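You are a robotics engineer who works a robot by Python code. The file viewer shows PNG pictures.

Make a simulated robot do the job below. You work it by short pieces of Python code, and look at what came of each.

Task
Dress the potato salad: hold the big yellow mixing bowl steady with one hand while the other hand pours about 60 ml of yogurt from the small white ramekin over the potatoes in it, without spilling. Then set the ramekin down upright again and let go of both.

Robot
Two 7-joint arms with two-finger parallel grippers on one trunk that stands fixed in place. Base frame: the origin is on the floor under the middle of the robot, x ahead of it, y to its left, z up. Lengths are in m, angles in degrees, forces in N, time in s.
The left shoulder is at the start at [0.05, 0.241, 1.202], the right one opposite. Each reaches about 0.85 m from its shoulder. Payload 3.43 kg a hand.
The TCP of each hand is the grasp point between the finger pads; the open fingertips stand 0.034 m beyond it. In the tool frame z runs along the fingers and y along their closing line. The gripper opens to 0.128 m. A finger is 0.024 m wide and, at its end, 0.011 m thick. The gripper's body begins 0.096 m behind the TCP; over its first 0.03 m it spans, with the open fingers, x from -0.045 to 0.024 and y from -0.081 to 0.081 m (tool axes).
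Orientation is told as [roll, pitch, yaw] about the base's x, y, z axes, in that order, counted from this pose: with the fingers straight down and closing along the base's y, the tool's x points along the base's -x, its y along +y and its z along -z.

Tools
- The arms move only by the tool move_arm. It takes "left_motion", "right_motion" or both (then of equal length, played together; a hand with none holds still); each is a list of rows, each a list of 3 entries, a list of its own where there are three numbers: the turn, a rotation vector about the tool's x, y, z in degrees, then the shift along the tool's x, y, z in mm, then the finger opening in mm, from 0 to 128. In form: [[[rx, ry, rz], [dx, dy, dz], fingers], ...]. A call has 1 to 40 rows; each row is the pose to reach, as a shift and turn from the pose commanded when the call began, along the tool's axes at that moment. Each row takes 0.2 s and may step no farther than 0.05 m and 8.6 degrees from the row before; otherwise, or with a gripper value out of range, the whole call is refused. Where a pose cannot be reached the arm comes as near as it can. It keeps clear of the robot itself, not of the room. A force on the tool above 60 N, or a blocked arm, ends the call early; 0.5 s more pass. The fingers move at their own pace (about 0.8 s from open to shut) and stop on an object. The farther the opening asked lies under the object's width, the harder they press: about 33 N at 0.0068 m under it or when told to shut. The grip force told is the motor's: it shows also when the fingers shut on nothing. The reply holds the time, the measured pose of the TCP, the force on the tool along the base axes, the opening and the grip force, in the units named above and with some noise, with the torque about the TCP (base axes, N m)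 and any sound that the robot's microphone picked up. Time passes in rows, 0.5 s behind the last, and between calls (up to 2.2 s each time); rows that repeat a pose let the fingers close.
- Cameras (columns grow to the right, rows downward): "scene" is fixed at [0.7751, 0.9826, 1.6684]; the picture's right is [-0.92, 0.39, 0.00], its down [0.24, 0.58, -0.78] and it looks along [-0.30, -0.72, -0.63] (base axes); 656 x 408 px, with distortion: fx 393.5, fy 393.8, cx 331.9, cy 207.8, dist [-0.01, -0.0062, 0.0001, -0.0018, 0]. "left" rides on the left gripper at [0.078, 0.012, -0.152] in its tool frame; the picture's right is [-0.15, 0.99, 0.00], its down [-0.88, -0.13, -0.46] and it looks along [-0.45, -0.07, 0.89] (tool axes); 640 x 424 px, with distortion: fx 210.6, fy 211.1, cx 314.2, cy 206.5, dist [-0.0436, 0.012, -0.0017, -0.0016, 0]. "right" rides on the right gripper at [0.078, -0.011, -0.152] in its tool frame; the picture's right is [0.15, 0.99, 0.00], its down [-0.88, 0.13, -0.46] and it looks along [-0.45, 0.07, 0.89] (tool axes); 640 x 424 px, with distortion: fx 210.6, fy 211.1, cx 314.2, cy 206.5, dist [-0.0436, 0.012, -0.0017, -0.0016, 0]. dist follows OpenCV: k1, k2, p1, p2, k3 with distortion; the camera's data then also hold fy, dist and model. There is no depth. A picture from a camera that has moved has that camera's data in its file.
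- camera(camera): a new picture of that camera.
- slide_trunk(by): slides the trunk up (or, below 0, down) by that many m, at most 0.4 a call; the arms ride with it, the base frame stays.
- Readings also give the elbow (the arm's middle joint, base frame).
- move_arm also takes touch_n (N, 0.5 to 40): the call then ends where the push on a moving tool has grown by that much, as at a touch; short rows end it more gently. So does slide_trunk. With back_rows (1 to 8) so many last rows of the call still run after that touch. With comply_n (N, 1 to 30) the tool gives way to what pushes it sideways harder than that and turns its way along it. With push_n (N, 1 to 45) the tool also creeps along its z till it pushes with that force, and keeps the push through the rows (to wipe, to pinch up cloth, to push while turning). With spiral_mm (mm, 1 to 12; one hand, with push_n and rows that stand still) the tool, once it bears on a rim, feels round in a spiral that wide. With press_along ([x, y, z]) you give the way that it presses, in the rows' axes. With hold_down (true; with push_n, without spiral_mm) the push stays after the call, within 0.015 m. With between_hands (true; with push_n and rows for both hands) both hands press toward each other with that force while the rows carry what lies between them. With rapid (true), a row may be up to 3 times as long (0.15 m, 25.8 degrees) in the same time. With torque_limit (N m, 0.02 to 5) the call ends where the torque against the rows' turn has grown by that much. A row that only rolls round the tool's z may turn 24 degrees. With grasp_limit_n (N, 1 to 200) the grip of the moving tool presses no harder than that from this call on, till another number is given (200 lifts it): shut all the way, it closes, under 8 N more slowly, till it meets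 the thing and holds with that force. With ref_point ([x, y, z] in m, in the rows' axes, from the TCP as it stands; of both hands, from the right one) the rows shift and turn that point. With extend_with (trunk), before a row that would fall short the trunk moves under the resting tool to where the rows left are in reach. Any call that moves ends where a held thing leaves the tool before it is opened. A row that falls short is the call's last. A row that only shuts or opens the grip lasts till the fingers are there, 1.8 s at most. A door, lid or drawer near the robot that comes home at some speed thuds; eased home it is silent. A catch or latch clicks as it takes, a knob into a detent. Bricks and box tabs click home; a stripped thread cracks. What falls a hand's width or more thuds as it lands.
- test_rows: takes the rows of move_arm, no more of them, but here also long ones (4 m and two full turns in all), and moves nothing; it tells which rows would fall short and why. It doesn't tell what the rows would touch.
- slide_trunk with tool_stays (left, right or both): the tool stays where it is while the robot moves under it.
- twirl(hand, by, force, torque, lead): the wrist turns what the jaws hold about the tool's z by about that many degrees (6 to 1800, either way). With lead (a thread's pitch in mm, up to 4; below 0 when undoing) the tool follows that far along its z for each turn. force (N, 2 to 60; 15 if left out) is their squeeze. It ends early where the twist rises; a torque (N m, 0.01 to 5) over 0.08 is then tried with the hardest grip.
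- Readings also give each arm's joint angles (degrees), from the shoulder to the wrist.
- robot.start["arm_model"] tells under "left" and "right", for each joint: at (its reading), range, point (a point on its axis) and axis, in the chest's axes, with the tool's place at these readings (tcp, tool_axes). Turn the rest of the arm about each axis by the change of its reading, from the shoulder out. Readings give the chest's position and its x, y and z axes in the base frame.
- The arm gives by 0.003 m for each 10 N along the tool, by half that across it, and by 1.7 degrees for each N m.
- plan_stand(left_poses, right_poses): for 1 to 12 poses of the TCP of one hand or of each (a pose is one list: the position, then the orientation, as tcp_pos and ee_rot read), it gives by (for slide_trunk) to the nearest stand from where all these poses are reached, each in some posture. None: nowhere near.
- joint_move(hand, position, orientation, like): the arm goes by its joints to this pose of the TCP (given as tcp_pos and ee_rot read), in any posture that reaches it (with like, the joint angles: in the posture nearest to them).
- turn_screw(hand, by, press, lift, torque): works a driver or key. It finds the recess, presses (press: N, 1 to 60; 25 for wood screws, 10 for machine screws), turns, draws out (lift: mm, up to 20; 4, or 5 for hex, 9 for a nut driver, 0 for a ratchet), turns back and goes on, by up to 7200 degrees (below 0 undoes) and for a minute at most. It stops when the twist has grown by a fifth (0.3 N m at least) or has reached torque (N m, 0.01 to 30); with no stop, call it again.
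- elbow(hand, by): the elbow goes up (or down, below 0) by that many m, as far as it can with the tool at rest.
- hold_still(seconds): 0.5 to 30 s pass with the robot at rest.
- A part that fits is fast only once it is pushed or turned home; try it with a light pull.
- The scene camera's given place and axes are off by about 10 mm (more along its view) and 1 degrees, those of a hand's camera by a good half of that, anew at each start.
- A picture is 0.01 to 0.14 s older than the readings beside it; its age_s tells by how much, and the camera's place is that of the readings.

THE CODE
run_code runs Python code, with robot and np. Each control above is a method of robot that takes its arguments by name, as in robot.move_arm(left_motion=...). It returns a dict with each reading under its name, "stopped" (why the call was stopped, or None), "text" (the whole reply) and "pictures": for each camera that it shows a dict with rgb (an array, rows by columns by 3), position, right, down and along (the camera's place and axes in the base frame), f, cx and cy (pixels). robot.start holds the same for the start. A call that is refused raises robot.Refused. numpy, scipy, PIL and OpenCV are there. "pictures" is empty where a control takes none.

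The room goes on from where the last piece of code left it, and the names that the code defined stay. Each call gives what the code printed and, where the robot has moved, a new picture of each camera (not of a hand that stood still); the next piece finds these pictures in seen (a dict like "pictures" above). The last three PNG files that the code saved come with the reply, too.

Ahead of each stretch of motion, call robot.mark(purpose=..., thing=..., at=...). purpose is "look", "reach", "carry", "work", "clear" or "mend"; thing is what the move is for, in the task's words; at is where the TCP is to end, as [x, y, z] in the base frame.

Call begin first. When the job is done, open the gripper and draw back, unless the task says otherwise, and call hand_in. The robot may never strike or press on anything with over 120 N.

Request:
begin()

```text
The code runs in /workdir/runs/start0.
clock: 0.0
left_tcp_pos: [0.2374, 0.2881, 1.3682]
left_ee_rot: [0.1, -0.1, -0.1]
left_wrist_force: [0.2, -0.3, 0.1]
left_torque: [-0.01, -0.02, -0.03]
left_gripper_width: 0.128
left_finger_force: 0.1
left_joint angles: [14.1, 145.6, 29.3, 93.9, -23.4, 115.2, -150.9]
left_elbow: [0.0014, 0.4075, 1.4593]
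right_tcp_pos: [0.3729, 0.0148, 1.2881]
right_ee_rot: [0.1, 0.0, -0.1]
right_wrist_force: [0.4, -0.1, -0.5]
right_torque: [-0.03, 0.0, -0.02]
right_gripper_width: 0.1279
right_finger_force: 0.0
right_joint angles: [136.6, 5.2, -92.6, 70.3, -45.9, 105.9, -109.4]
right_elbow: [0.2635, -0.249, 1.4281]
trunk travel left (down, up): [-0.374, 0.027]
chest position: [-0.0007, -0.0003, 1.2019]
chest axes: [[1.0, 0.0, 0.0], [0.0, 1.0, 0.0], [0.0, 0.0, 1.0]]
at 0 s; pictures: scene, right, left
```

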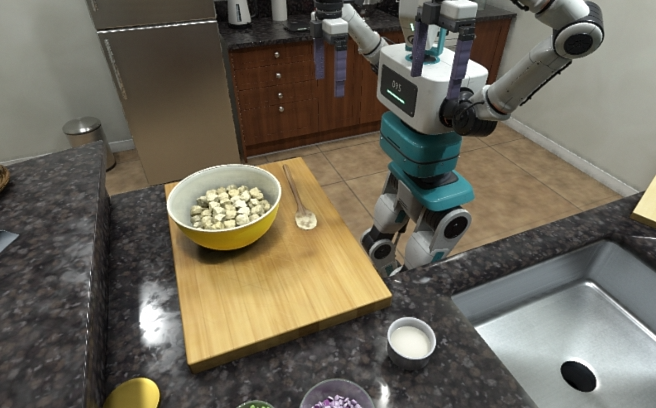

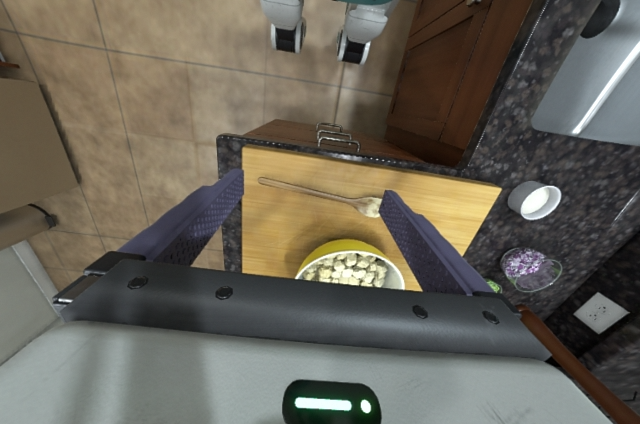

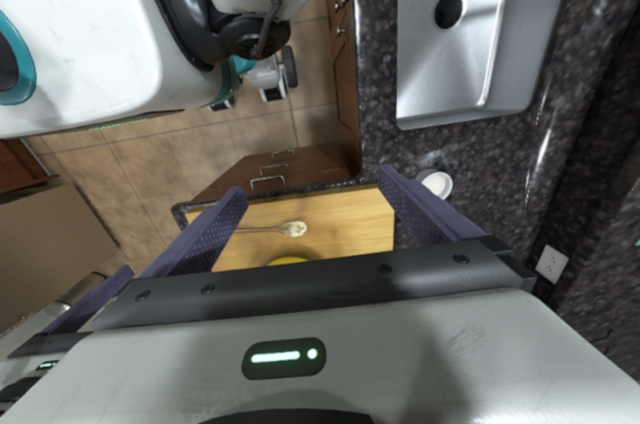

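```python
s=robot.start
print(s.keys())
for k,v in s.items():
    if k not in('pictures','text'): print(k,v)
for n,p in s['pictures'].items():
    print(n,{k:(v if k!='rgb' else v.shape) for k,v in p.items()})
from PIL import Image
import cv2
def up(p,box,sc,name):
    im=Image.fromarray(p['rgb']).crop(box); im=im.resize((im.width*sc,im.height*sc),Image.BICUBIC); im.save(name)
P0=s['pictures']
up(P0['scene'],(140,130,460,408),4,'a.png')
up(P0['right'],(200,110,600,320),3,'b.png')
up(P0['left'],(160,100,520,290),3,'c.png')
```

```text
dict_keys(['stopped', 'text', 'clock', 'left_tcp_pos', 'left_ee_rot', 'left_wrist_force', 'left_torque', 'left_gripper_width', 'left_finger_force', 'left_joint angles', 'left_elbow', 'right_tcp_pos', 'right_ee_rot', 'right_wrist_force', 'right_torque', 'right_gripper_width', 'right_finger_force', 'right_joint angles', 'right_elbow', 'trunk travel left (down, up)', 'chest position', 'chest axes', 'pictures', 'arm_model'])
stopped None
clock 0.0
left_tcp_pos [0.2374, 0.2881, 1.3682]
left_ee_rot [0.1, -0.1, -0.1]
left_wrist_force [0.2, -0.3, 0.1]
left_torque [-0.01, -0.02, -0.03]
left_gripper_width 0.128
left_finger_force 0.1
left_joint angles [14.1, 145.6, 29.3, 93.9, -23.4, 115.2, -150.9]
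left_elbow [0.0014, 0.4075, 1.4593]
right_tcp_pos [0.3729, 0.0148, 1.2881]
right_ee_rot [0.1, 0.0, -0.1]
right_wrist_force [0.4, -0.1, -0.5]
right_torque [-0.03, 0.0, -0.02]
right_gripper_width 0.1279
right_finger_force 0.0
right_joint angles [136.6, 5.2, -92.6, 70.3, -45.9, 105.9, -109.4]
right_elbow [0.2635, -0.249, 1.4281]
trunk travel left (down, up) [-0.374, 0.027]
chest position [-0.0007, -0.0003, 1.2019]
chest axes [[1.0, 0.0, 0.0], [0.0, 1.0, 0.0], [0.0, 0.0, 1.0]]
arm_model {'left': {'at': [14.08, 145.57, 29.25, 93.86, -23.41, 115.16, -150.9], 'range': [[-66.0, 170.0], [-23.0, 147.0], [-147.0, 147.0], [2.0, 144.0], [-164.0, 164.0], [-115.0, 115.0], [-172.0, 172.0]], 'point': [[0.05, 0.1767, 0.0], [0.05, 0.2411, 0.0], [0.0313, 0.2937, 0.0744], [0.0034, 0.4084, 0.2576], [0.0763, 0.3769, 0.3151], [0.2376, 0.2871, 0.4018], [0.2376, 0.2871, 0.3468]], 'axis': [[0.0, -1.0, 0.0], [0.9699, 0.0, 0.2433], [0.2007, -0.5655, -0.8], [0.594, 0.7196, -0.3596], [-0.7908, 0.4401, -0.4254], [0.4864, 0.8738, -0.0001], [-0.0002, 0.0002, 1.0]], 'slides': [False, False, False, False, False, False, False], 'tcp': [0.2377, 0.287, 0.1658], 'tool_axes': [[-1.0, 0.0, -0.0002], [0.0, 1.0, -0.0002], [0.0002, -0.0002, -1.0]]}, 'right': {'at': [136.55, 5.16, -92.61, 70.29, -45.88, 105.91, -109.38], 'range': [[-66.0, 170.0], [-23.0, 147.0], [-147.0, 147.0], [2.0, 144.0], [-164.0, 164.0], [-115.0, 115.0], [-172.0, 172.0]], 'point': [[0.05, -0.1768, 0.0], [0.05, -0.2412, 0.0], [0.1137, -0.2495, 0.0672], [0.2642, -0.2491, 0.2248], [0.3072, -0.1705, 0.2647], [0.3726, 0.0144, 0.3209], [0.3726, 0.0144, 0.2659]], 'axis': [[0.0, -1.0, 0.0], [0.726, 0.0, -0.6877], [0.6849, -0.0899, 0.7231], [-0.7224, 0.0454, 0.69], [0.3203, 0.9063, 0.2757], [-0.9428, 0.3333, -0.0002], [0.0007, 0.0014, -1.0]], 'slides':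 [False, False, False, False, False, False, False], 'tcp': [0.3727, 0.0147, 0.0849], 'tool_axes': [[-1.0, 0.0016, -0.0007], [0.0016, 1.0, 0.0014], [0.0007, 0.0014, -1.0]]}}
scene {'position': array([0.7751, 0.9826, 1.6684]), 'right': array([-0.9213,  0.389 ,  0.    ]), 'down': array([ 0.2438,  0.5775, -0.7791]), 'along': array([-0.303 , -0.7177, -0.6269]), 'f': 393.5, 'cx': 331.9, 'cy': 207.8, 'fy': 393.8, 'dist': array([-0.01  , -0.0062,  0.0001, -0.0018,  0.    ]), 'model': 'radial', 'age_s': 0.037, 'rgb': (408, 656, 3)}
right {'position': array([0.2946, 0.0029, 1.4405]), 'right': array([-0.1452,  0.9895,  0.0024]), 'down': array([0.8805, 0.1281, 0.4563]), 'along': array([ 0.4511,  0.0684, -0.8898]), 'f': 210.6, 'cx': 314.2, 'cy': 206.5, 'fy': 211.1, 'dist': array([-0.0436,  0.012 , -0.0017, -0.0016,  0.    ]), 'model': 'radial', 'age_s': 0.031, 'rgb': (424, 640, 3)}
left {'position': array([0.1598, 0.299 , 1.5212]), 'right': array([ 1.475e-01,  9.890e-01, -1.000e-04]), 'down': array([ 0.8807, -0.1313,  0.455 ]), 'along': array([ 0.4501, -0.0672, -0.8904]), 'f': 210.6, 'cx': 314.2, 'cy': 206.5, 'fy': 211.1, 'dist': array([-0.0436,  0.012 , -0.0017, -0.0016,  0.    ]), 'model': 'radial', 'age_s': 0.042, 'rgb': (424, 640, 3)}
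at 0 s; pictures: a.png, b.png, c.png
```

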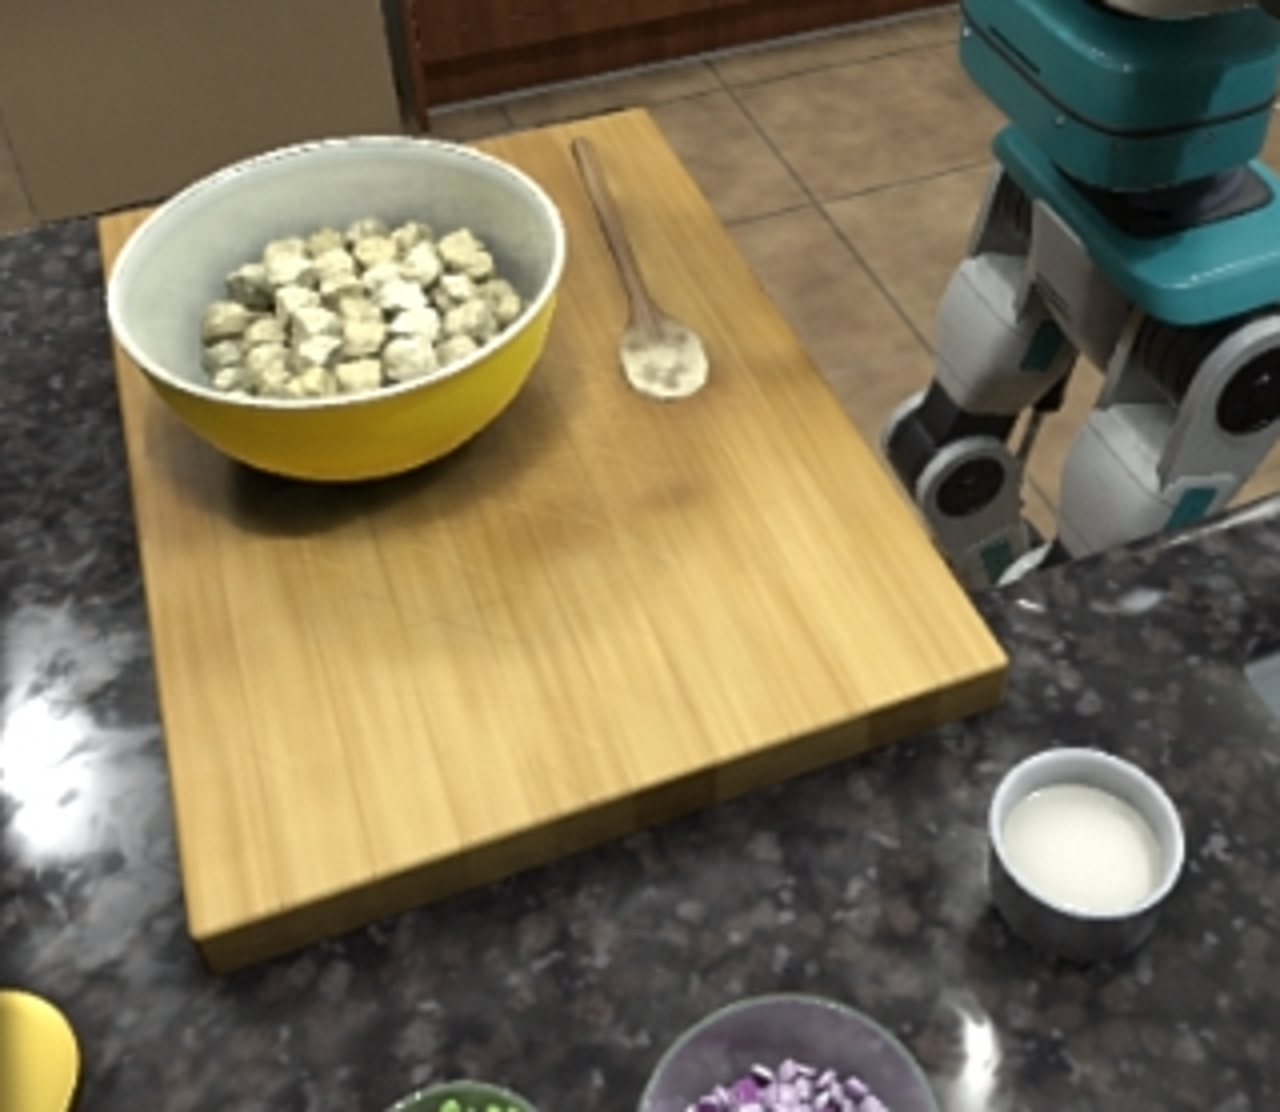

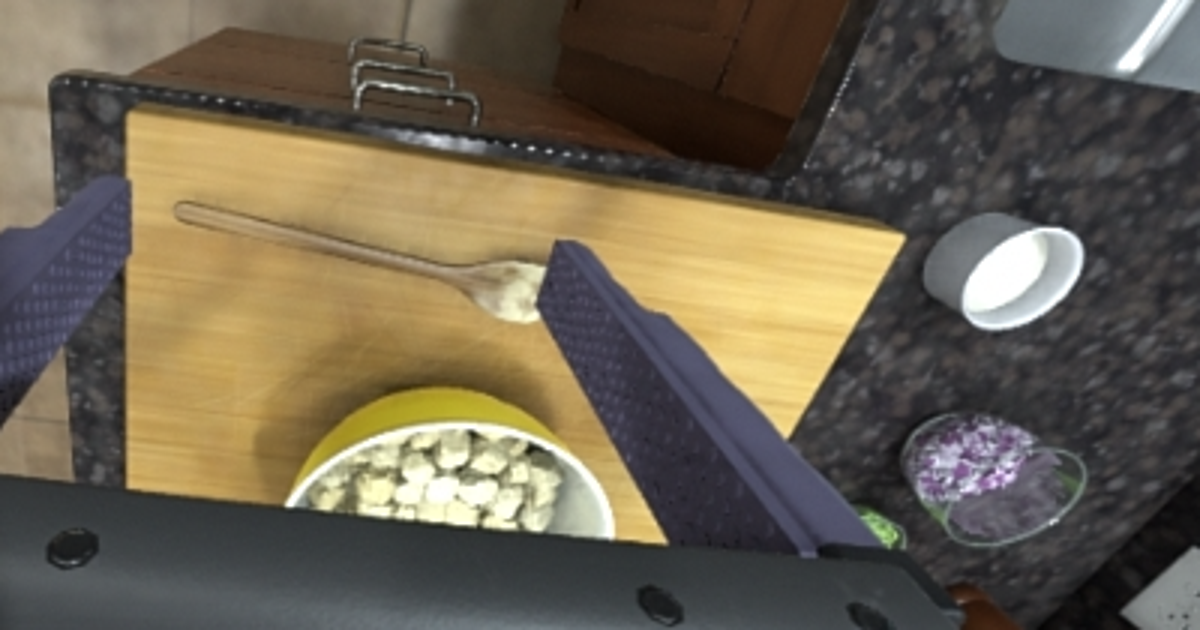

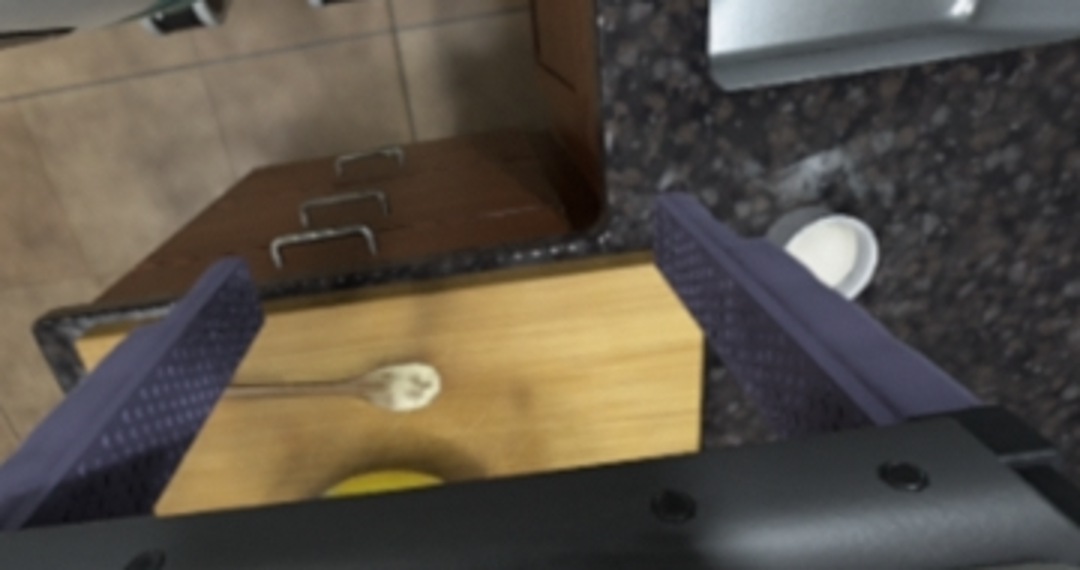

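```python
from scipy.spatial.transform import Rotation as Rot
from scipy.optimize import least_squares
def Kof(p): return np.array([[p['f'],0,p['cx']],[0,p['fy'],p['cy']],[0,0,1]])
def Rof(p): return np.stack([p['right'],p['down'],p['along']],1)
def ray(p,uv):
    u=cv2.undistortPointsIter(np.array(uv,float).reshape(-1,1,2),Kof(p),np.array(p['dist'],float),None,None,(3,100,1e-9)).reshape(-1,2)
    d=np.c_[u,np.ones(len(u))]@Rof(p).T
    return d/np.linalg.norm(d,axis=1)[:,None]
def proj(p,X):
    X=np.array(X,float).reshape(-1,3); c=(X-p['position'])@Rof(p)
    return cv2.projectPoints(c,np.zeros(3),np.zeros(3),Kof(p),np.array(p['dist'],float))[0].reshape(-1,2)
def onz(p,uv,z):
    d=ray(p,uv); return p['position']+d*((z-p['position'][2])/d[:,2])[:,None]
def tri(obs):
    A=np.zeros((3,3));b=np.zeros(3)
    for p,uv in obs:
        d=ray(p,uv)[0];M=np.eye(3)-np.outer(d,d);A+=M;b+=M@p['position']
    X=np.linalg.solve(A,b)
    return X.round(4),[ (proj(p,X)[0]-uv).round(1) for p,uv in obs]
S,R_,L_=P0['scene'],P0['right'],P0['left']
sa=lambda x,y:np.array([140+(x+.5)/4-.5,130+(y+.5)/4-.5])
rb=lambda x,y:np.array([200+(x+.5)/3-.5,110+(y+.5)/3-.5])
lc=lambda x,y:np.array([160+(x+.5)/3-.5,100+(y+.5)/3-.5])
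print('board near left',tri([(S,sa(1007,659)),(R_,rb(906,236))]))
print('board near right',tri([(S,sa(644,108)),(R_,rb(127,111)),(L_,lc(76,341))]))
print('spoon end',tri([(S,sa(579,140)),(R_,rb(175,210))]))
print('spoon tip',tri([(S,sa(672,399)),(L_,lc(440,383))]))
print('ramekin rim',tri([(S,sa(1086,833)),(R_,rb(1023,278)),(L_,lc(831,258))]))
```

```text
board near left (array([0.4238, 0.5081, 0.9544]), [array([ 1.6, -0.1]), array([-1.3,  1. ])])
board near right (array([ 0.4152, -0.1485,  0.947 ]), [array([ 0.2, -0.1]), array([-0.8, -0.3]), array([0.9, 0.2])])
spoon end (array([ 0.4877, -0.1057,  0.9565]), [array([0. , 0.1]), array([-0.1,  0.1])])
spoon tip (array([0.5231, 0.2181, 0.9458]), [array([0.5, 0.4]), array([-0.3,  0.4])])
ramekin rim (array([0.4395, 0.624 , 0.9573]), [array([ 3.5, -0.7]), array([-3.9, -1.3]), array([1.4, 2.6])])
at 0 s; pictures: none, as the robot has not moved
```

```python
up(S,(375,305,450,380),12,'a.png')
up(R_,(495,170,575,230),12,'b.png')
up(S,(160,155,290,260),8,'c.png')
```

```text
at 0 s; pictures: a.png, b.png, c.png
```

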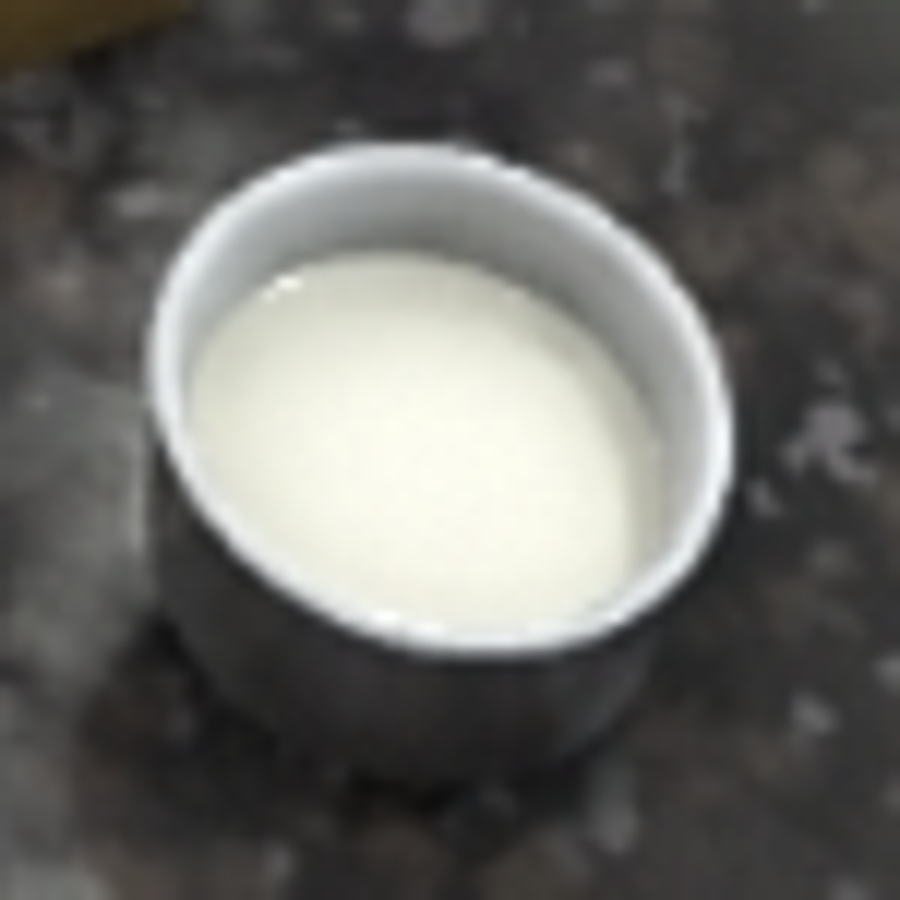

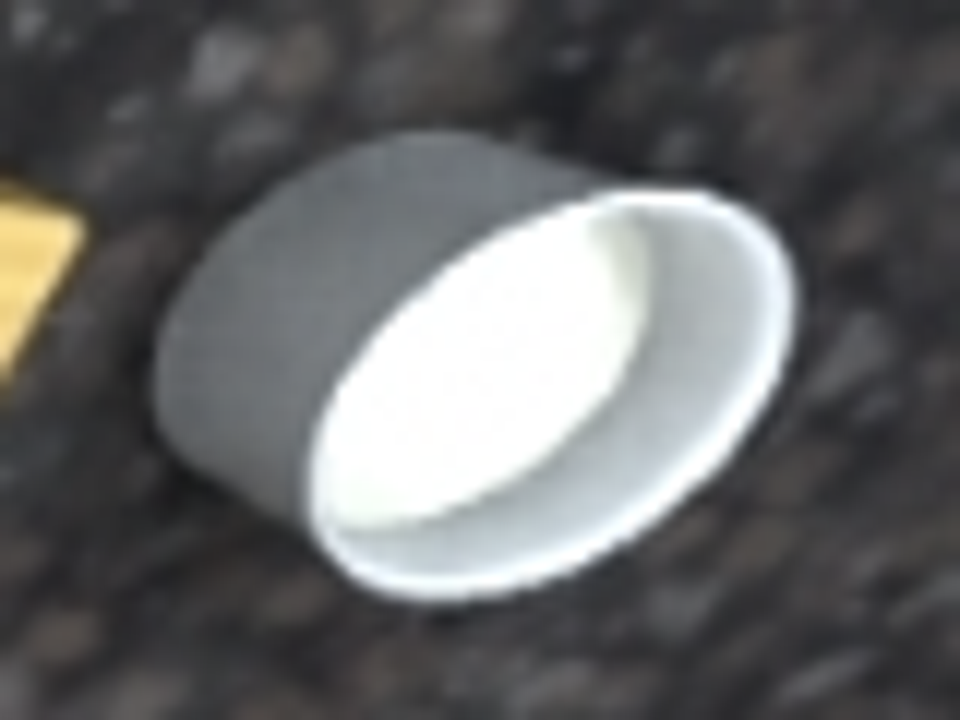

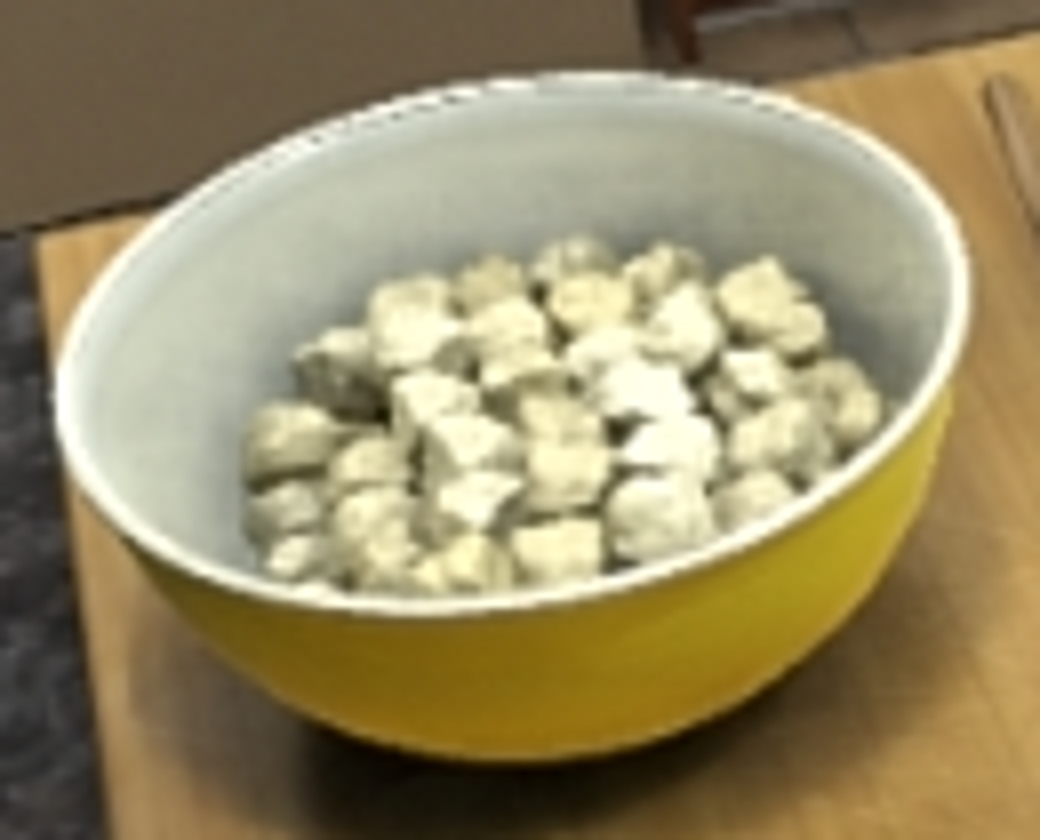

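```python
def mk(x0,y0,sc): return lambda pts: np.array([[x0+(x+.5)/sc-.5,y0+(y+.5)/sc-.5] for x,y in pts])
ramS=mk(375,305,12)([(147,360),(165,288),(220,208),(300,158),(390,141),(480,152),(580,195),(660,262),(715,350),(734,440),(718,525),(660,602),(580,647),(490,659),(400,646),(300,600),(215,530),(165,445)])
ramR=mk(495,170,12)([(307,490),(325,405),(380,325),(460,257),(560,205),(660,186),(730,198),(780,240),(797,305),(780,385),(720,467),(640,531),(540,584),(440,603),(370,588),(322,545)])
ramRb=mk(495,170,12)([(153,390),(170,320),(220,245),(290,182),(360,143),(430,129),(165,435)])
yogS=mk(375,305,12)([(190,380),(225,318),(290,272),(380,251),(470,265),(560,312),(630,390),(662,470)])
yogR=mk(495,170,12)([(645,225),(655,280),(635,350),(580,425),(500,487),(420,520),(360,528)])
bowlS=mk(160,155,8)([(55,400),(75,325),(140,235),(240,162),(360,108),(480,80),(600,71),(720,79),(830,115),(920,180),(966,255),(970,310),(940,385),(870,465),(780,528),(660,578),(520,608),(400,616),(280,604),(170,565),(90,495)])
bowlR=mk(200,110,3)([(287,500),(320,468),(370,440),(420,424),(470,422),(520,432),(565,455),(598,487),(613,525)])
def fitc(P):
    A=np.c_[2*P[:,:2],np.ones(len(P))];b=(P[:,:2]**2).sum(1);c=np.linalg.lstsq(A,b,rcond=None)[0];r=np.sqrt(c[2]+c[0]**2+c[1]**2)
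    return c[:2].round(4),round(r,4),np.std(np.linalg.norm(P[:,:2]-c[:2],axis=1)).round(5)
for z in (.94,.95,.96,.97,.98):
    print(z,fitc(onz(S,ramS,z)),fitc(onz(R_,ramR,z)))
for z in (1.03,1.05,1.07,1.09):
    print(z,fitc(onz(S,bowlS,z)),fitc(onz(R_,bowlR,z)))
up(L_,(405,160,465,210),14,'a.png')
up(S,(295,0,495,120),6,'b.png')
up(R_,(280,225,420,300),8,'c.png')
```

```text
0.94 (array([0.4374, 0.612 ]), np.float64(0.0509), np.float64(0.00041)) (array([0.4491, 0.6601]), np.float64(0.0532), np.float64(0.00051))
0.95 (array([0.442 , 0.6171]), np.float64(0.0502), np.float64(0.0004)) (array([0.446, 0.647]), np.float64(0.0521), np.float64(0.0005))
0.96 (array([0.4467, 0.6222]), np.float64(0.0495), np.float64(0.00039)) (array([0.4429, 0.6339]), np.float64(0.051), np.float64(0.00049))
0.97 (array([0.4513, 0.6273]), np.float64(0.0488), np.float64(0.00039)) (array([0.4398, 0.6207]), np.float64(0.05), np.float64(0.00048))
0.98 (array([0.4559, 0.6324]), np.float64(0.0481), np.float64(0.00038)) (array([0.4367, 0.6076]), np.float64(0.0489), np.float64(0.00047))
1.03 (array([0.71  , 0.0829]), np.float64(0.1514), np.float64(0.00119)) (array([0.7686, 0.1666]), np.float64(0.1598), np.float64(0.00135))
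1.05 (array([0.712 , 0.1111]), np.float64(0.1466), np.float64(0.00115)) (array([0.7455, 0.1587]), np.float64(0.152), np.float64(0.00128))
1.07 (array([0.7141, 0.1393]), np.float64(0.1419), np.float64(0.00111)) (array([0.7224, 0.1507]), np.float64(0.1442), np.float64(0.00122))
1.09 (array([0.7161, 0.1675]), np.float64(0.1371), np.float64(0.00108)) (array([0.6993, 0.1427]), np.float64(0.1364), np.float64(0.00115))
at 0 s; pictures: a.png, b.png, c.png
```

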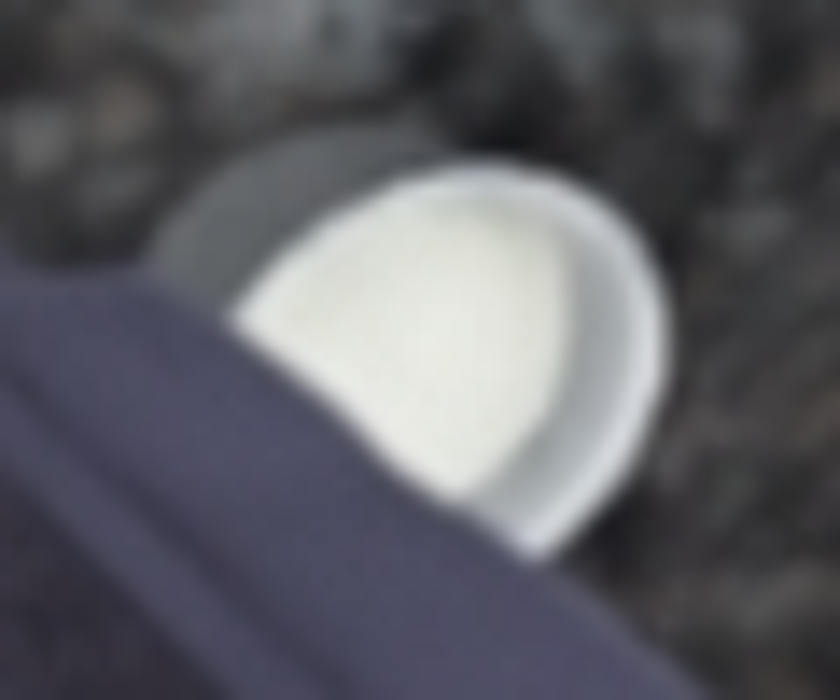

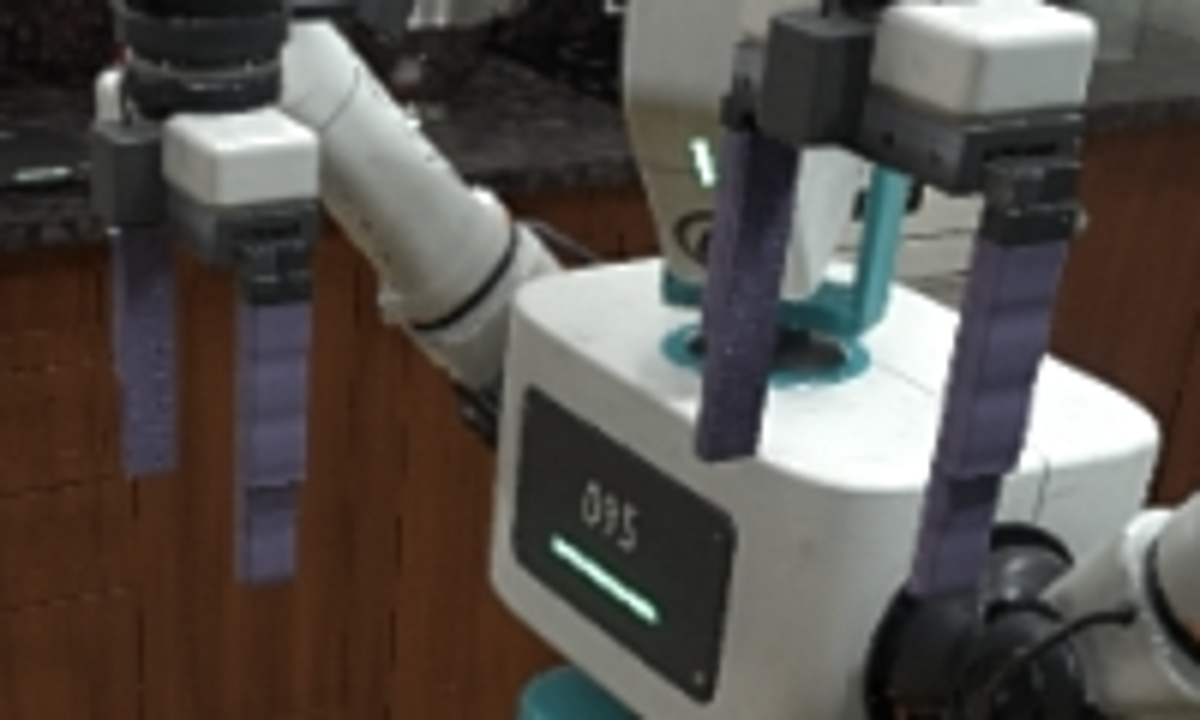

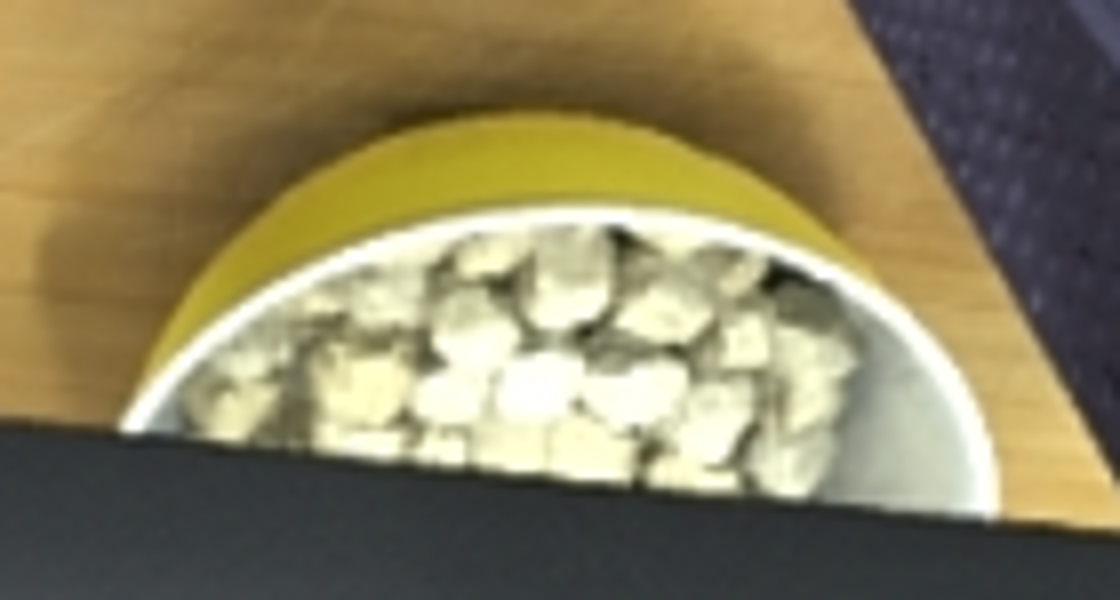

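```python
ramL=mk(405,160,14)([(232,315),(290,250),(370,192),(440,162),(500,157),(570,175),(630,225),(665,295),(671,360),(650,440),(600,510),(550,555)])
ramLb=mk(405,160,14)([(150,250),(200,192),(270,145),(340,122),(400,122)])
bowlR=mk(280,225,8)([(120,425),(170,365),(250,298),(350,245),(460,212),(580,201),(700,211),(810,250),(900,310),(965,390),(997,470)])
def corr(p,c):
    q=dict(p);R=Rof(p);Rn=R@Rot.from_rotvec(c[:3]).as_matrix()
    q['right'],q['down'],q['along']=Rn.T;q['position']=p['position']+R@c[3:6];return q
def circres(p,uv,c,r):
    P=onz(p,uv,c[2]);d=P[:,:2]-c[:2];n=np.linalg.norm(d,axis=1)
    Q=np.c_[c[:2]+d/n[:,None]*r,np.full(len(P),c[2])]
    T=Q+np.c_[-d[:,1],d[:,0],0*n]*1e-3
    a=proj(p,Q);t=proj(p,T)-a;t/=np.linalg.norm(t,axis=1)[:,None];e=uv-a
    return e[:,0]*t[:,1]-e[:,1]*t[:,0]
tipsS=mk(295,0,6)([(152,474),(269,583),(730,460),(948,596)])
rt=np.array(s['right_tcp_pos']);lt=np.array(s['left_tcp_pos'])
tipsX=np.array([rt+[0,-.064,-.034],rt+[0,.075,-.034],lt+[0,-.064,-.034],lt+[0,.075,-.034]])
print(proj(S,tipsX)-tipsS)
pts=[[('S',sa(1007,659)),('R',rb(906,236))],[('S',sa(644,108)),('R',rb(127,111)),('L',lc(76,341))],[('S',sa(579,140)),('R',rb(175,210))],[('S',sa(672,399)),('L',lc(440,383))]]
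def res(x):
    C={'S':corr(S,x[:6]),'R':corr(R_,x[6:12]),'L':corr(L_,x[12:18])}
    r=[x[:3]/.012,x[3:6]/.008,x[6:9]/.007,x[9:12]/.004,x[12:15]/.007,x[15:18]/.004]
    r.append((proj(C['S'],tipsX)-tipsS).ravel()/.7)
    for k,uv in(('S',ramS),('R',ramR),('L',ramL)): r.append(circres(C[k],uv,x[18:21],x[21])/.7)
    for k,uv in(('S',bowlS),('R',bowlR)): r.append(circres(C[k],uv,x[22:25],x[25])/.7)
    for i,o in enumerate(pts):
        for k,uv in o: r.append((proj(C[k],x[26+3*i:29+3*i])[0]-uv)/.7)
    r.append([(x[28]-x[31])/.001])
    return np.concatenate(r)
x0=np.r_[np.zeros(18),.44,.62,.96,.05,.715,.14,1.07,.14,.42,.5,.95,.415,-.15,.95,.49,-.1,.955,.52,.22,.95]
sol=least_squares(res,x0);x=sol.x
np.set_printoptions(suppress=True,precision=4,linewidth=150)
print(x[:18].reshape(3,6),x[18:22],x[22:26],x[26:].reshape(-1,3),sol.cost)
print(np.sqrt(np.diag(np.linalg.inv(sol.jac.T@sol.jac)))[18:32])
cS,cR,cL=x[:6],x[6:12],x[12:18]
Sc,Rc,Lc=corr(S,cS),corr(R_,cR),corr(L_,cL)
ram=x[18:22].copy();bowl=x[22:26].copy()
f=lambda y:np.r_[circres(Rc,ramRb,np.r_[ram[:2],y[0]],y[1]),circres(Lc,ramLb,np.r_[ram[:2],y[0]],y[1])]
o=least_squares(f,[.91,.045]);print('bottom',o.x,o.fun)
f=lambda y:np.r_[circres(Rc,yogR,np.r_[ram[:2],y[0]],y[1]),circres(Sc,yogS,np.r_[ram[:2],y[0]],y[1])]
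o=least_squares(f,[.94,.045]);print('yog',o.x,o.fun)
zb=x[28]
print('board',onz(Sc,[sa(1007,659),sa(644,108),sa(98,215),sa(197,940)],zb))
for z in(.9,.91,.92): print(z,onz(Sc,[sa(1002,703),sa(213,976)],z))
```

```text
[[ 1.10863233 -0.87951032]
 [ 1.36466884 -0.87438092]
 [ 1.29142076 -0.71371173]
 [ 1.3313593  -0.88759317]]
[[-0.0002 -0.0002 -0.0021  0.0041 -0.0024  0.0015]
 [ 0.0046 -0.0065 -0.0018 -0.0009 -0.0015  0.0034]
 [-0.0006  0.001   0.0047  0.0014  0.0014 -0.0023]] [0.4401 0.6199 0.9583 0.0499] [0.7097 0.1433 1.0732 0.1407] [[ 0.4192  0.5024  0.9492]
 [ 0.4128 -0.1489  0.9491]
 [ 0.4839 -0.109   0.9563]
 [ 0.5207  0.2211  0.9515]] 8.85167332852879
[0.003  0.0028 0.0036 0.0004 0.0024 0.0035 0.0028 0.0009 0.003  0.003  0.0036 0.0027 0.005  0.0037]
bottom [0.911  0.0453] [-0.1557  0.1188  0.2239  0.0221 -0.2817 -0.1685 -0.1936 -0.2073  0.0543  0.1961  0.1967  0.2925]
yog [0.9361 0.0422] [-0.343   0.0892  0.1789  0.1036 -0.085  -0.2355 -0.3949 -0.0072 -0.1478 -0.1339 -0.2161 -0.0288  0.2028  0.4684  0.4259]
board [[ 0.4192  0.5022  0.9492]
 [ 0.413  -0.146   0.9492]
 [ 0.8637 -0.1603  0.9492]
 [ 0.8693  0.5     0.9492]]
0.9 [[0.4143 0.4971 0.9   ]
 [0.8711 0.4905 0.9   ]]
0.91 [[0.4189 0.5034 0.91  ]
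 [0.8697 0.4969 0.91  ]]
0.92 [[0.4235 0.5097 0.92  ]
 [0.8684 0.5033 0.92  ]]
at 0 s; pictures: none, as the robot has not moved
```

```python
silS=mk(160,155,8)([(125,548),(160,595),(220,660),(290,712),(380,750),(480,765),(580,760),(680,730),(780,675),(860,600),(915,515),(945,430)])
silR=mk(280,225,8)([(140,380),(180,305),(250,220),(340,155),(440,120),(540,111),(640,125),(740,172),(820,228),(870,270)])
def tang(p,uvs):
    out=[]
    for uv in uvs:
        zs=np.array([.96,.98,1.0,1.02,1.03,1.04,1.05,1.06])
        out.append([np.linalg.norm(onz(p,[uv],z)[0,:2]-bowl[:2]) for z in zs])
    return np.array(out)
print(tang(Sc,silS).min(0));print(tang(Sc,silS[:6]).min(0));print(tang(Sc,silS[6:]).min(0));print(tang(Rc,silR[:5]).min(0));print(tang(Rc,silR[5:]).min(0))
print('potato',tri([(Sc,mk(160,155,8)([(640,388)])[0]),(Rc,mk(280,225,8)([(540,390)])[0])]))
R0=np.diag([-1.,1,-1])
def R_of(rpy): return Rot.from_euler('xyz',rpy,degrees=True).as_matrix()@R0
def rpy_of(R): return Rot.from_matrix(R@R0.T).as_euler('xyz',degrees=True)
def rz(a): return Rot.from_euler('z',a,degrees=True).as_matrix()
def ry(a): return Rot.from_euler('y',a,degrees=True).as_matrix()
def rx(a): return Rot.from_euler('x',a,degrees=True).as_matrix()
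AM=s['arm_model']
def fk(h,q,chest=np.array(s['chest position'])):
    m=AM[h];R=np.eye(3);t=np.zeros(3);P=[]
    for i in range(7):
        p=np.array(m['point'][i]);a=np.array(m['axis'][i]);P.append(R@p+t+chest)
        Ri=Rot.from_rotvec(a*np.radians(q[i]-m['at'][i])).as_matrix()
        t=t+R@(p-Ri@p);R=R@Ri
    return R@np.array(m['tcp'])+t+chest,R@np.array(m['tool_axes']).T,np.array(P)
def ik(h,p,R,q0):
    rg=np.array(AM[h]['range']);q0=np.clip(q0,rg[:,0]+.1,rg[:,1]-.1)
    def f(q):
        a,b,_=fk(h,q);return np.r_[(a-p)*1000,Rot.from_matrix(b@R.T).as_rotvec()*300,(q-q0)*.02]
    o=least_squares(f,q0,bounds=(rg[:,0],rg[:,1]));return o.x,np.linalg.norm(o.fun[:6])
def RL(az,inc): return rz(az)@ry(-inc)@rz(180)@R0
shL=np.array([.05,.241,1.202]);shR=shL*[1,-1,1]
for az in(-20,-35,-50):
  for inc in(55,25,10,0,-10):
    d=rz(az)[:,0];p=np.array([.70,.16,1.115])-d*.045
    w=p-.236*RL(az,inc)[:,2];print(az,inc,np.linalg.norm(w-shL).round(3))
P=np.array(AM['left']['point']);print(np.linalg.norm(P[3]-P[1]),np.linalg.norm(P[5]-P[3]))
```

```text
[0.0847 0.104  0.1183 0.1278 0.13   0.1332 0.1355 0.1386]
[0.088  0.1071 0.1206 0.1283 0.1306 0.1335 0.1355 0.1386]
[0.0847 0.104  0.1183 0.1278 0.13   0.1332 0.1375 0.1427]
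[0.0908 0.1053 0.1183 0.1268 0.1304 0.1326 0.1351 0.1383]
[0.0912 0.1052 0.1169 0.1257 0.1289 0.1327 0.1356 0.139 ]
potato (array([0.6777, 0.1417, 1.0322]), [array([0.2, 0.1]), array([-0.1,  0.2])])
-20 55 0.429
-20 25 0.53
-20 10 0.59
-20 0 0.629
-20 -10 0.667
-35 55 0.461
-35 25 0.546
-35 10 0.598
-35 0 0.633
-35 -10 0.668
-50 55 0.509
-50 25 0.572
-50 10 0.612
-50 0 0.64
-50 -10 0.668
0.31067444375101083 0.3005943612245579
at 0 s; pictures: none, as the robot has not moved
```

```python
up(S,(405,0,490,50),12,'a.png');up(S,(300,0,360,60),12,'b.png')
def RR(phi,lean,w=15): return rz(phi+90)@rx(w)@ry(-lean)@R0
def rows_from(p0,Ra,poses):
    return [[np.degrees(Rot.from_matrix(Ra.T@R).as_rotvec()).tolist(),(Ra.T@(p-p0)*1000).tolist(),float(g)] for p,R,g in poses]
def ease(n,a=.25):
    t=(np.arange(n)+.5)/n;v=np.sin(np.clip(np.minimum(t,1-t)/a,0,1)*np.pi/2);c=np.cumsum(v);return c/c[-1]
def slerp(Ra,Rb,t): return Ra@Rot.from_rotvec(Rot.from_matrix(Ra.T@Rb).as_rotvec()*t).as_matrix()
def bez(P,t):
    P=[np.array(p,float) for p in P]
    while len(P)>1: P=[a*(1-t)+b*t for a,b in zip(P[:-1],P[1:])]
    return P[0]
INC=60;AZ=0;PHI=-93
Rg=RL(AZ,INC);Rb=RR(PHI,35)
gL=np.r_[ram[:2],.940]-.010*Rg[:,2]
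gR=np.r_[bowl[:2]+.135*rz(PHI)[:2,0],bowl[2]-.017]-.015*Rb[:,2]
preL=gL-.085*Rg[:,2]+[0,0,.025];preR=gR-.085*Rb[:,2]+[0,0,.01]
print(gL,gR,preL,preR)
RL0=R_of(s['left_ee_rot']);RR0=R_of(s['right_ee_rot'])
N=30
pl=[(bez([lt,lt+[.12,.12,-.02],preL+[0,0,.2],preL],t),rz((180+AZ)*t)@ry(INC*t**1.5)@R0,128) for t in ease(N)]
pr=[(bez([rt,rt+[.12,-.02,-.02],preR-.05*Rb[:,2],preR],t),slerp(RR0,Rb,t),128-78*t) for t in ease(N)]
for h,pp in(('left',pl),('right',pr)):
    q=np.array(s[h+'_joint angles'])
    for i,(p,R,g) in enumerate(pp):
        q,e=ik(h,p,R,q)
        if i%3==2: print(h,i,q.round(0),round(e,1),fk(h,q)[2][3].round(2))
print(robot.test_rows(left_motion=rows_from(lt,RL0,pl),right_motion=rows_from(rt,RR0,pr))['text'])
```

```text
[0.4314 0.6199 0.945 ] [0.6939 0.0058 1.068 ] [0.3578 0.6199 1.0125] [ 0.6443 -0.0097  1.1453]
left 2 [  13.  147.   25.   92.  -25.  115. -149.] 0.0 [0.01 0.4  1.46]
left 5 [  10.  147.   18.   87.  -27.  114. -141.] 0.0 [0.02 0.4  1.46]
left 8 [   5.  146.    8.   81.  -28.  112. -130.] 0.0 [0.05 0.41 1.46]
left 11 [   0.  142.   -1.   73.  -27.  110. -119.] 0.0 [0.07 0.43 1.45]
left 14 [  -2.  136.   -9.   68.  -24.  106. -108.] 0.0 [0.07 0.46 1.42]
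left 17 [  3. 128. -20.  67. -20.  96. -96.] 0.0 [0.06 0.49 1.39]
left 20 [ 17. 124. -39.  74. -15.  79. -87.] 0.0 [0.02 0.51 1.36]
left 23 [ 31. 125. -62.  88.  -5.  53. -86.] 0.0 [-0.03  0.51  1.34]
left 26 [ 47. 124. -81. 101.   5.  28. -94.] 0.0 [-0.06  0.51  1.31]
left 29 [ 58. 123. -91. 106.   9.  18. -99.] 0.0 [-0.08  0.51  1.28]
right 2 [ 136.    5.  -93.   69.  -48.  105. -111.] 0.0 [ 0.27 -0.25  1.42]
right 5 [ 134.    6.  -95.   68.  -52.  102. -114.] 0.0 [ 0.27 -0.26  1.42]
right 8 [ 132.    7.  -97.   67.  -57.   97. -117.] 0.0 [ 0.28 -0.26  1.41]
right 11 [ 130.    8.  -99.   67.  -62.   91. -118.] 0.0 [ 0.29 -0.27  1.4 ]
right 14 [ 127.    9. -101.   67.  -66.   85. -119.] 0.0 [ 0.3  -0.27  1.38]
right 17 [ 124.   10. -103.   68.  -70.   78. -119.] 0.0 [ 0.31 -0.28  1.37]
right 20 [ 122.   11. -105.   69.  -75.   71. -117.] 0.0 [ 0.31 -0.28  1.36]
right 23 [ 120.   12. -108.   71.  -80.   65. -114.] 0.0 [ 0.32 -0.29  1.35]
right 26 [ 119.   12. -109.   73.  -84.   60. -110.] 0.0 [ 0.32 -0.29  1.34]
right 29 [ 119.   12. -110.   74.  -86.   58. -108.] 0.0 [ 0.32 -0.29  1.34]
left hand would fall short: row 30 (row 30: joint 7 at its end (1 is at the shoulder); short by 0.002 m and 210.0 degrees; another posture of the arm reaches the last pose; with extend_with the robot looks for a place from which the rows are in reach)
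at 0 s; pictures: scene, a.png, b.png
```

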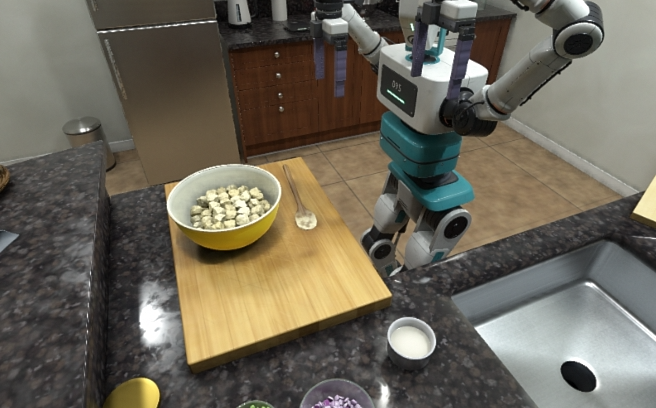

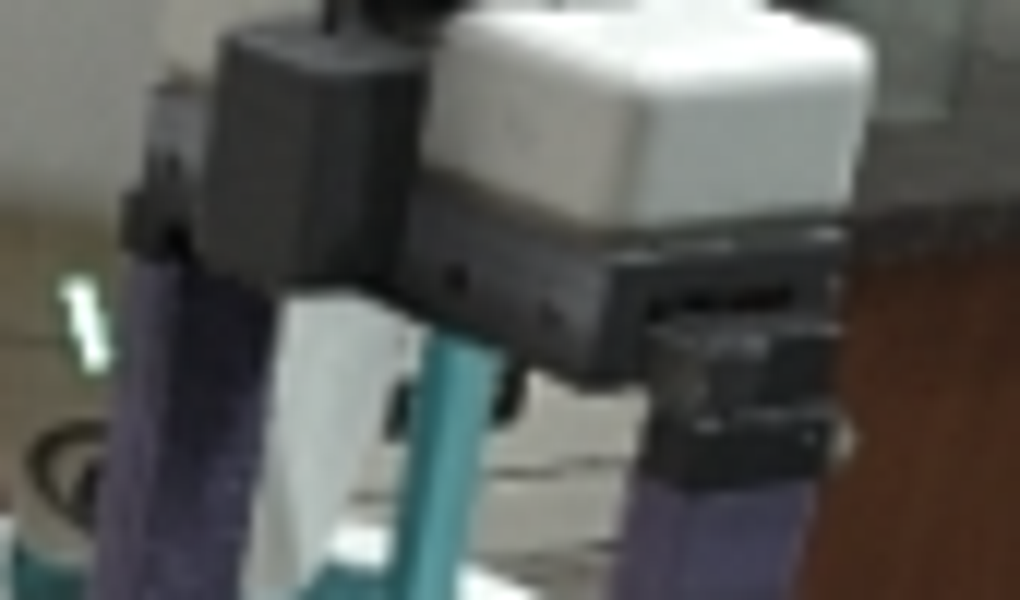

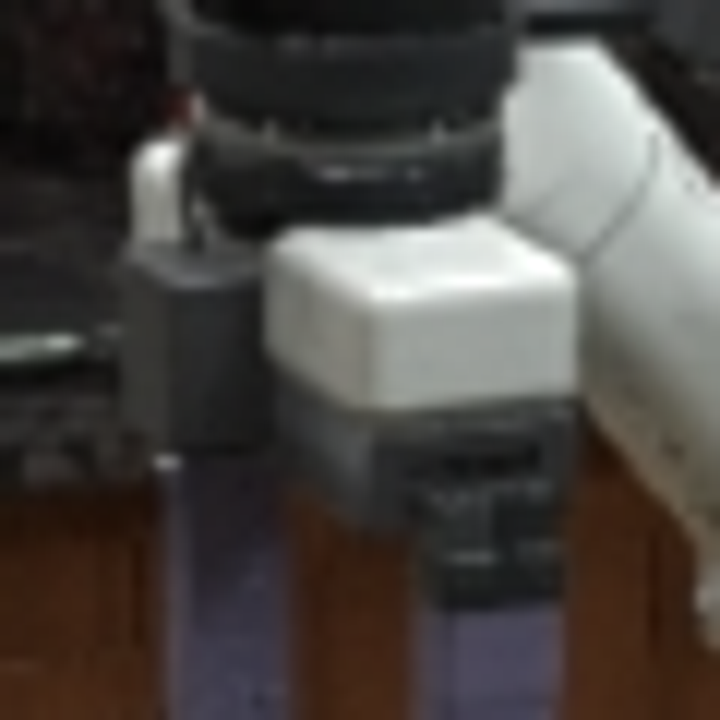

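```python
def rows_from(p0,Ra,poses):
    out=[];prev=np.zeros(3)
    for p,R,g in poses:
        v=Rot.from_matrix(Ra.T@R).as_rotvec();n=np.linalg.norm(v)
        if n>1e-6:
            w=v*(1-2*np.pi/n)
            if np.linalg.norm(w-prev)<np.linalg.norm(v-prev): v=w
        prev=v;out.append([np.degrees(v).tolist(),(Ra.T@(np.array(p)-p0)*1000).tolist(),float(g)])
    return out
def pourpose(lip,az,tilt,lip_t):
    R=RL(az,INC-tilt);return np.array(lip)-R@lip_t,R
INC=62;AZ=-5
Rg=RL(AZ,INC);gL=np.r_[ram[:2],.940]-.010*Rg[:,2];preL=gL-.085*Rg[:,2]+[0,0,.025]
lip_t=Rg.T@(ram[:3]+.047*rz(AZ)[:,0]-gL)
pl=[(bez([lt,lt+[.12,.12,-.02],preL+[0,0,.2],preL],t),rz((180+AZ)*t)@ry(INC*t**1.5)@R0,128) for t in ease(N)]
LIP=np.array([.68,.175,1.095]);PAZ=-35
pa,Ra_=pourpose(LIP+[0,0,.055],PAZ,0,lip_t)
seq=pl[2::3]+[(gL,Rg,128)]+[(bez([gL,gL+[0,0,.2],pa+[-.1,.2,.02],pa],t),slerp(Rg,Ra_,t),128) for t in np.linspace(.1,1,10)]
seq+=[(*pourpose(LIP+[0,0,.055*max(0,1-t/25)],PAZ,t,lip_t),128) for t in(10,20,30,40,50,60,70)]
q=np.array(s['left_joint angles'])
for i,(p,R,g) in enumerate(seq):
    q,e=ik('left',p,R,q);print(i+1,p,q.round(0),round(e,1),fk('left',q)[2][3].round(2))
print(robot.test_rows(left_motion=rows_from(lt,RL0,seq))['text'])
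print(robot.test_rows(left_motion=rows_from(lt,RL0,pl),right_motion=rows_from(rt,RR0,pr))['text'])
```

```text
1 [0.2503 0.3019 1.3655] [  13.  146.   26.   92.  -25.  115. -148.] 0.0 [0.01 0.41 1.46]
2 [0.2796 0.3411 1.3538] [   9.  146.   19.   87.  -28.  114. -141.] 0.0 [0.03 0.41 1.46]
3 [0.3078 0.3943 1.3305] [   4.  145.    9.   80.  -29.  113. -131.] 0.0 [0.05 0.42 1.46]
4 [0.3282 0.4494 1.2978] [  -0.  141.    1.   73.  -28.  111. -121.] 0.0 [0.07 0.44 1.44]
5 [0.342  0.5026 1.2564] [  -3.  134.   -7.   66.  -25.  108. -110.] 0.0 [0.08 0.47 1.41]
6 [0.3503 0.5505 1.2069] [  1. 126. -17.  64. -21.  99. -99.] 0.0 [0.06 0.5  1.38]
7 [0.3547 0.5895 1.1501] [ 14. 121. -37.  69. -14.  83. -92.] 0.0 [0.03 0.51 1.35]
8 [0.3563 0.6161 1.0869] [ 28. 122. -62.  82.   0.  59. -94.] 0.0 [-0.01  0.51  1.34]
9 [0.3565 0.6263 1.0317] [  43.  122.  -81.   95.   14.   37. -104.] 0.0 [-0.05  0.51  1.31]
10 [0.3565 0.6272 1.0096] [  54.  121.  -91.  100.   20.   27. -111.] 0.0 [-0.07  0.52  1.29]
11 [0.4313 0.6207 0.9447] [  60.  105.  -97.   90.   25.   21. -119.] 0.0 [-0.    0.55  1.23]
12 [0.4343 0.6145 0.9992] [  47.  109.  -80.   93.   14.   24. -104.] 0.0 [-0.01  0.54  1.26]
13 [0.4428 0.5968 1.0434] [ 39. 113. -69.  95.   9.  26. -96.] 0.0 [-0.01  0.53  1.29]
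14 [0.4562 0.5691 1.0781] [ 33. 116. -59.  98.   6.  27. -90.] 0.0 [-0.01  0.53  1.31]
15 [0.4739 0.5327 1.1043] [ 26. 118. -49. 101.   5.  26. -85.] 0.0 [0.   0.52 1.32]
16 [0.4953 0.4888 1.123 ] [ 18. 119. -38. 104.   4.  23. -80.] 0.0 [0.02 0.52 1.34]
17 [0.5196 0.439  1.1351] [  8. 120. -26. 106.   4.  20. -77.] 0.0 [0.05 0.51 1.35]
18 [0.5463 0.3846 1.1416] [ -4. 122. -12. 108.   6.  15. -75.] 0.0 [0.08 0.51 1.36]
19 [0.5748 0.3268 1.1433] [-17. 126.   3. 107.   8.  11. -74.] 0.0 [0.12 0.49 1.37]
20 [0.6043 0.2672 1.1413] [-30. 131.  16. 104.  11.   8. -73.] 0.0 [0.17 0.47 1.37]
21 [0.6343 0.207  1.1364] [-40. 138.  26.  99.  13.   6. -72.] 0.0 [0.21 0.44 1.37]
22 [0.633  0.2079 1.1243] [-38. 147.  20.  95.   0.  14. -52.] 0.0 [0.22 0.4  1.4 ]
23 [0.6332 0.2078 1.1123] [-42. 147.  28.  88. -31.  27. -22.] 0.0 [0.24 0.4  1.39]
24 [0.6348 0.2066 1.1111] [-49. 147.  42.  79. -46.  46. -11.] 0.0 [0.26 0.4  1.36]
25 [0.6378 0.2046 1.1205] [-66. 147.  73.  66. -69.  73.  -4.] 1.3 [0.3  0.39 1.31]
26 [0.6421 0.2016 1.129 ] [-66. 147.  76.  66. -71.  81.  -3.] 37.9 [0.3  0.39 1.31]
27 [0.6475 0.1978 1.1365] [-66. 147.  77.  67. -72.  88.  -2.] 76.1 [0.3  0.39 1.31]
28 [0.6539 0.1933 1.1428] [-66. 147.  78.  67. -73.  94.  -2.] 115.2 [0.3  0.39 1.31]
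left hand would fall short: row 26, 27, 28 (row 26: joint 1, 2 at its end (1 is at the shoulder); short by 0.011 m and 12.0 degrees; no clear posture reaches the last pose from here; it does with the tool turned by [5.0, -29.0, -3.0] degrees about the base axes; with extend_with the robot looks for a place from which the rows are in reach)
every row is in reach
at 0 s; pictures: scene
```

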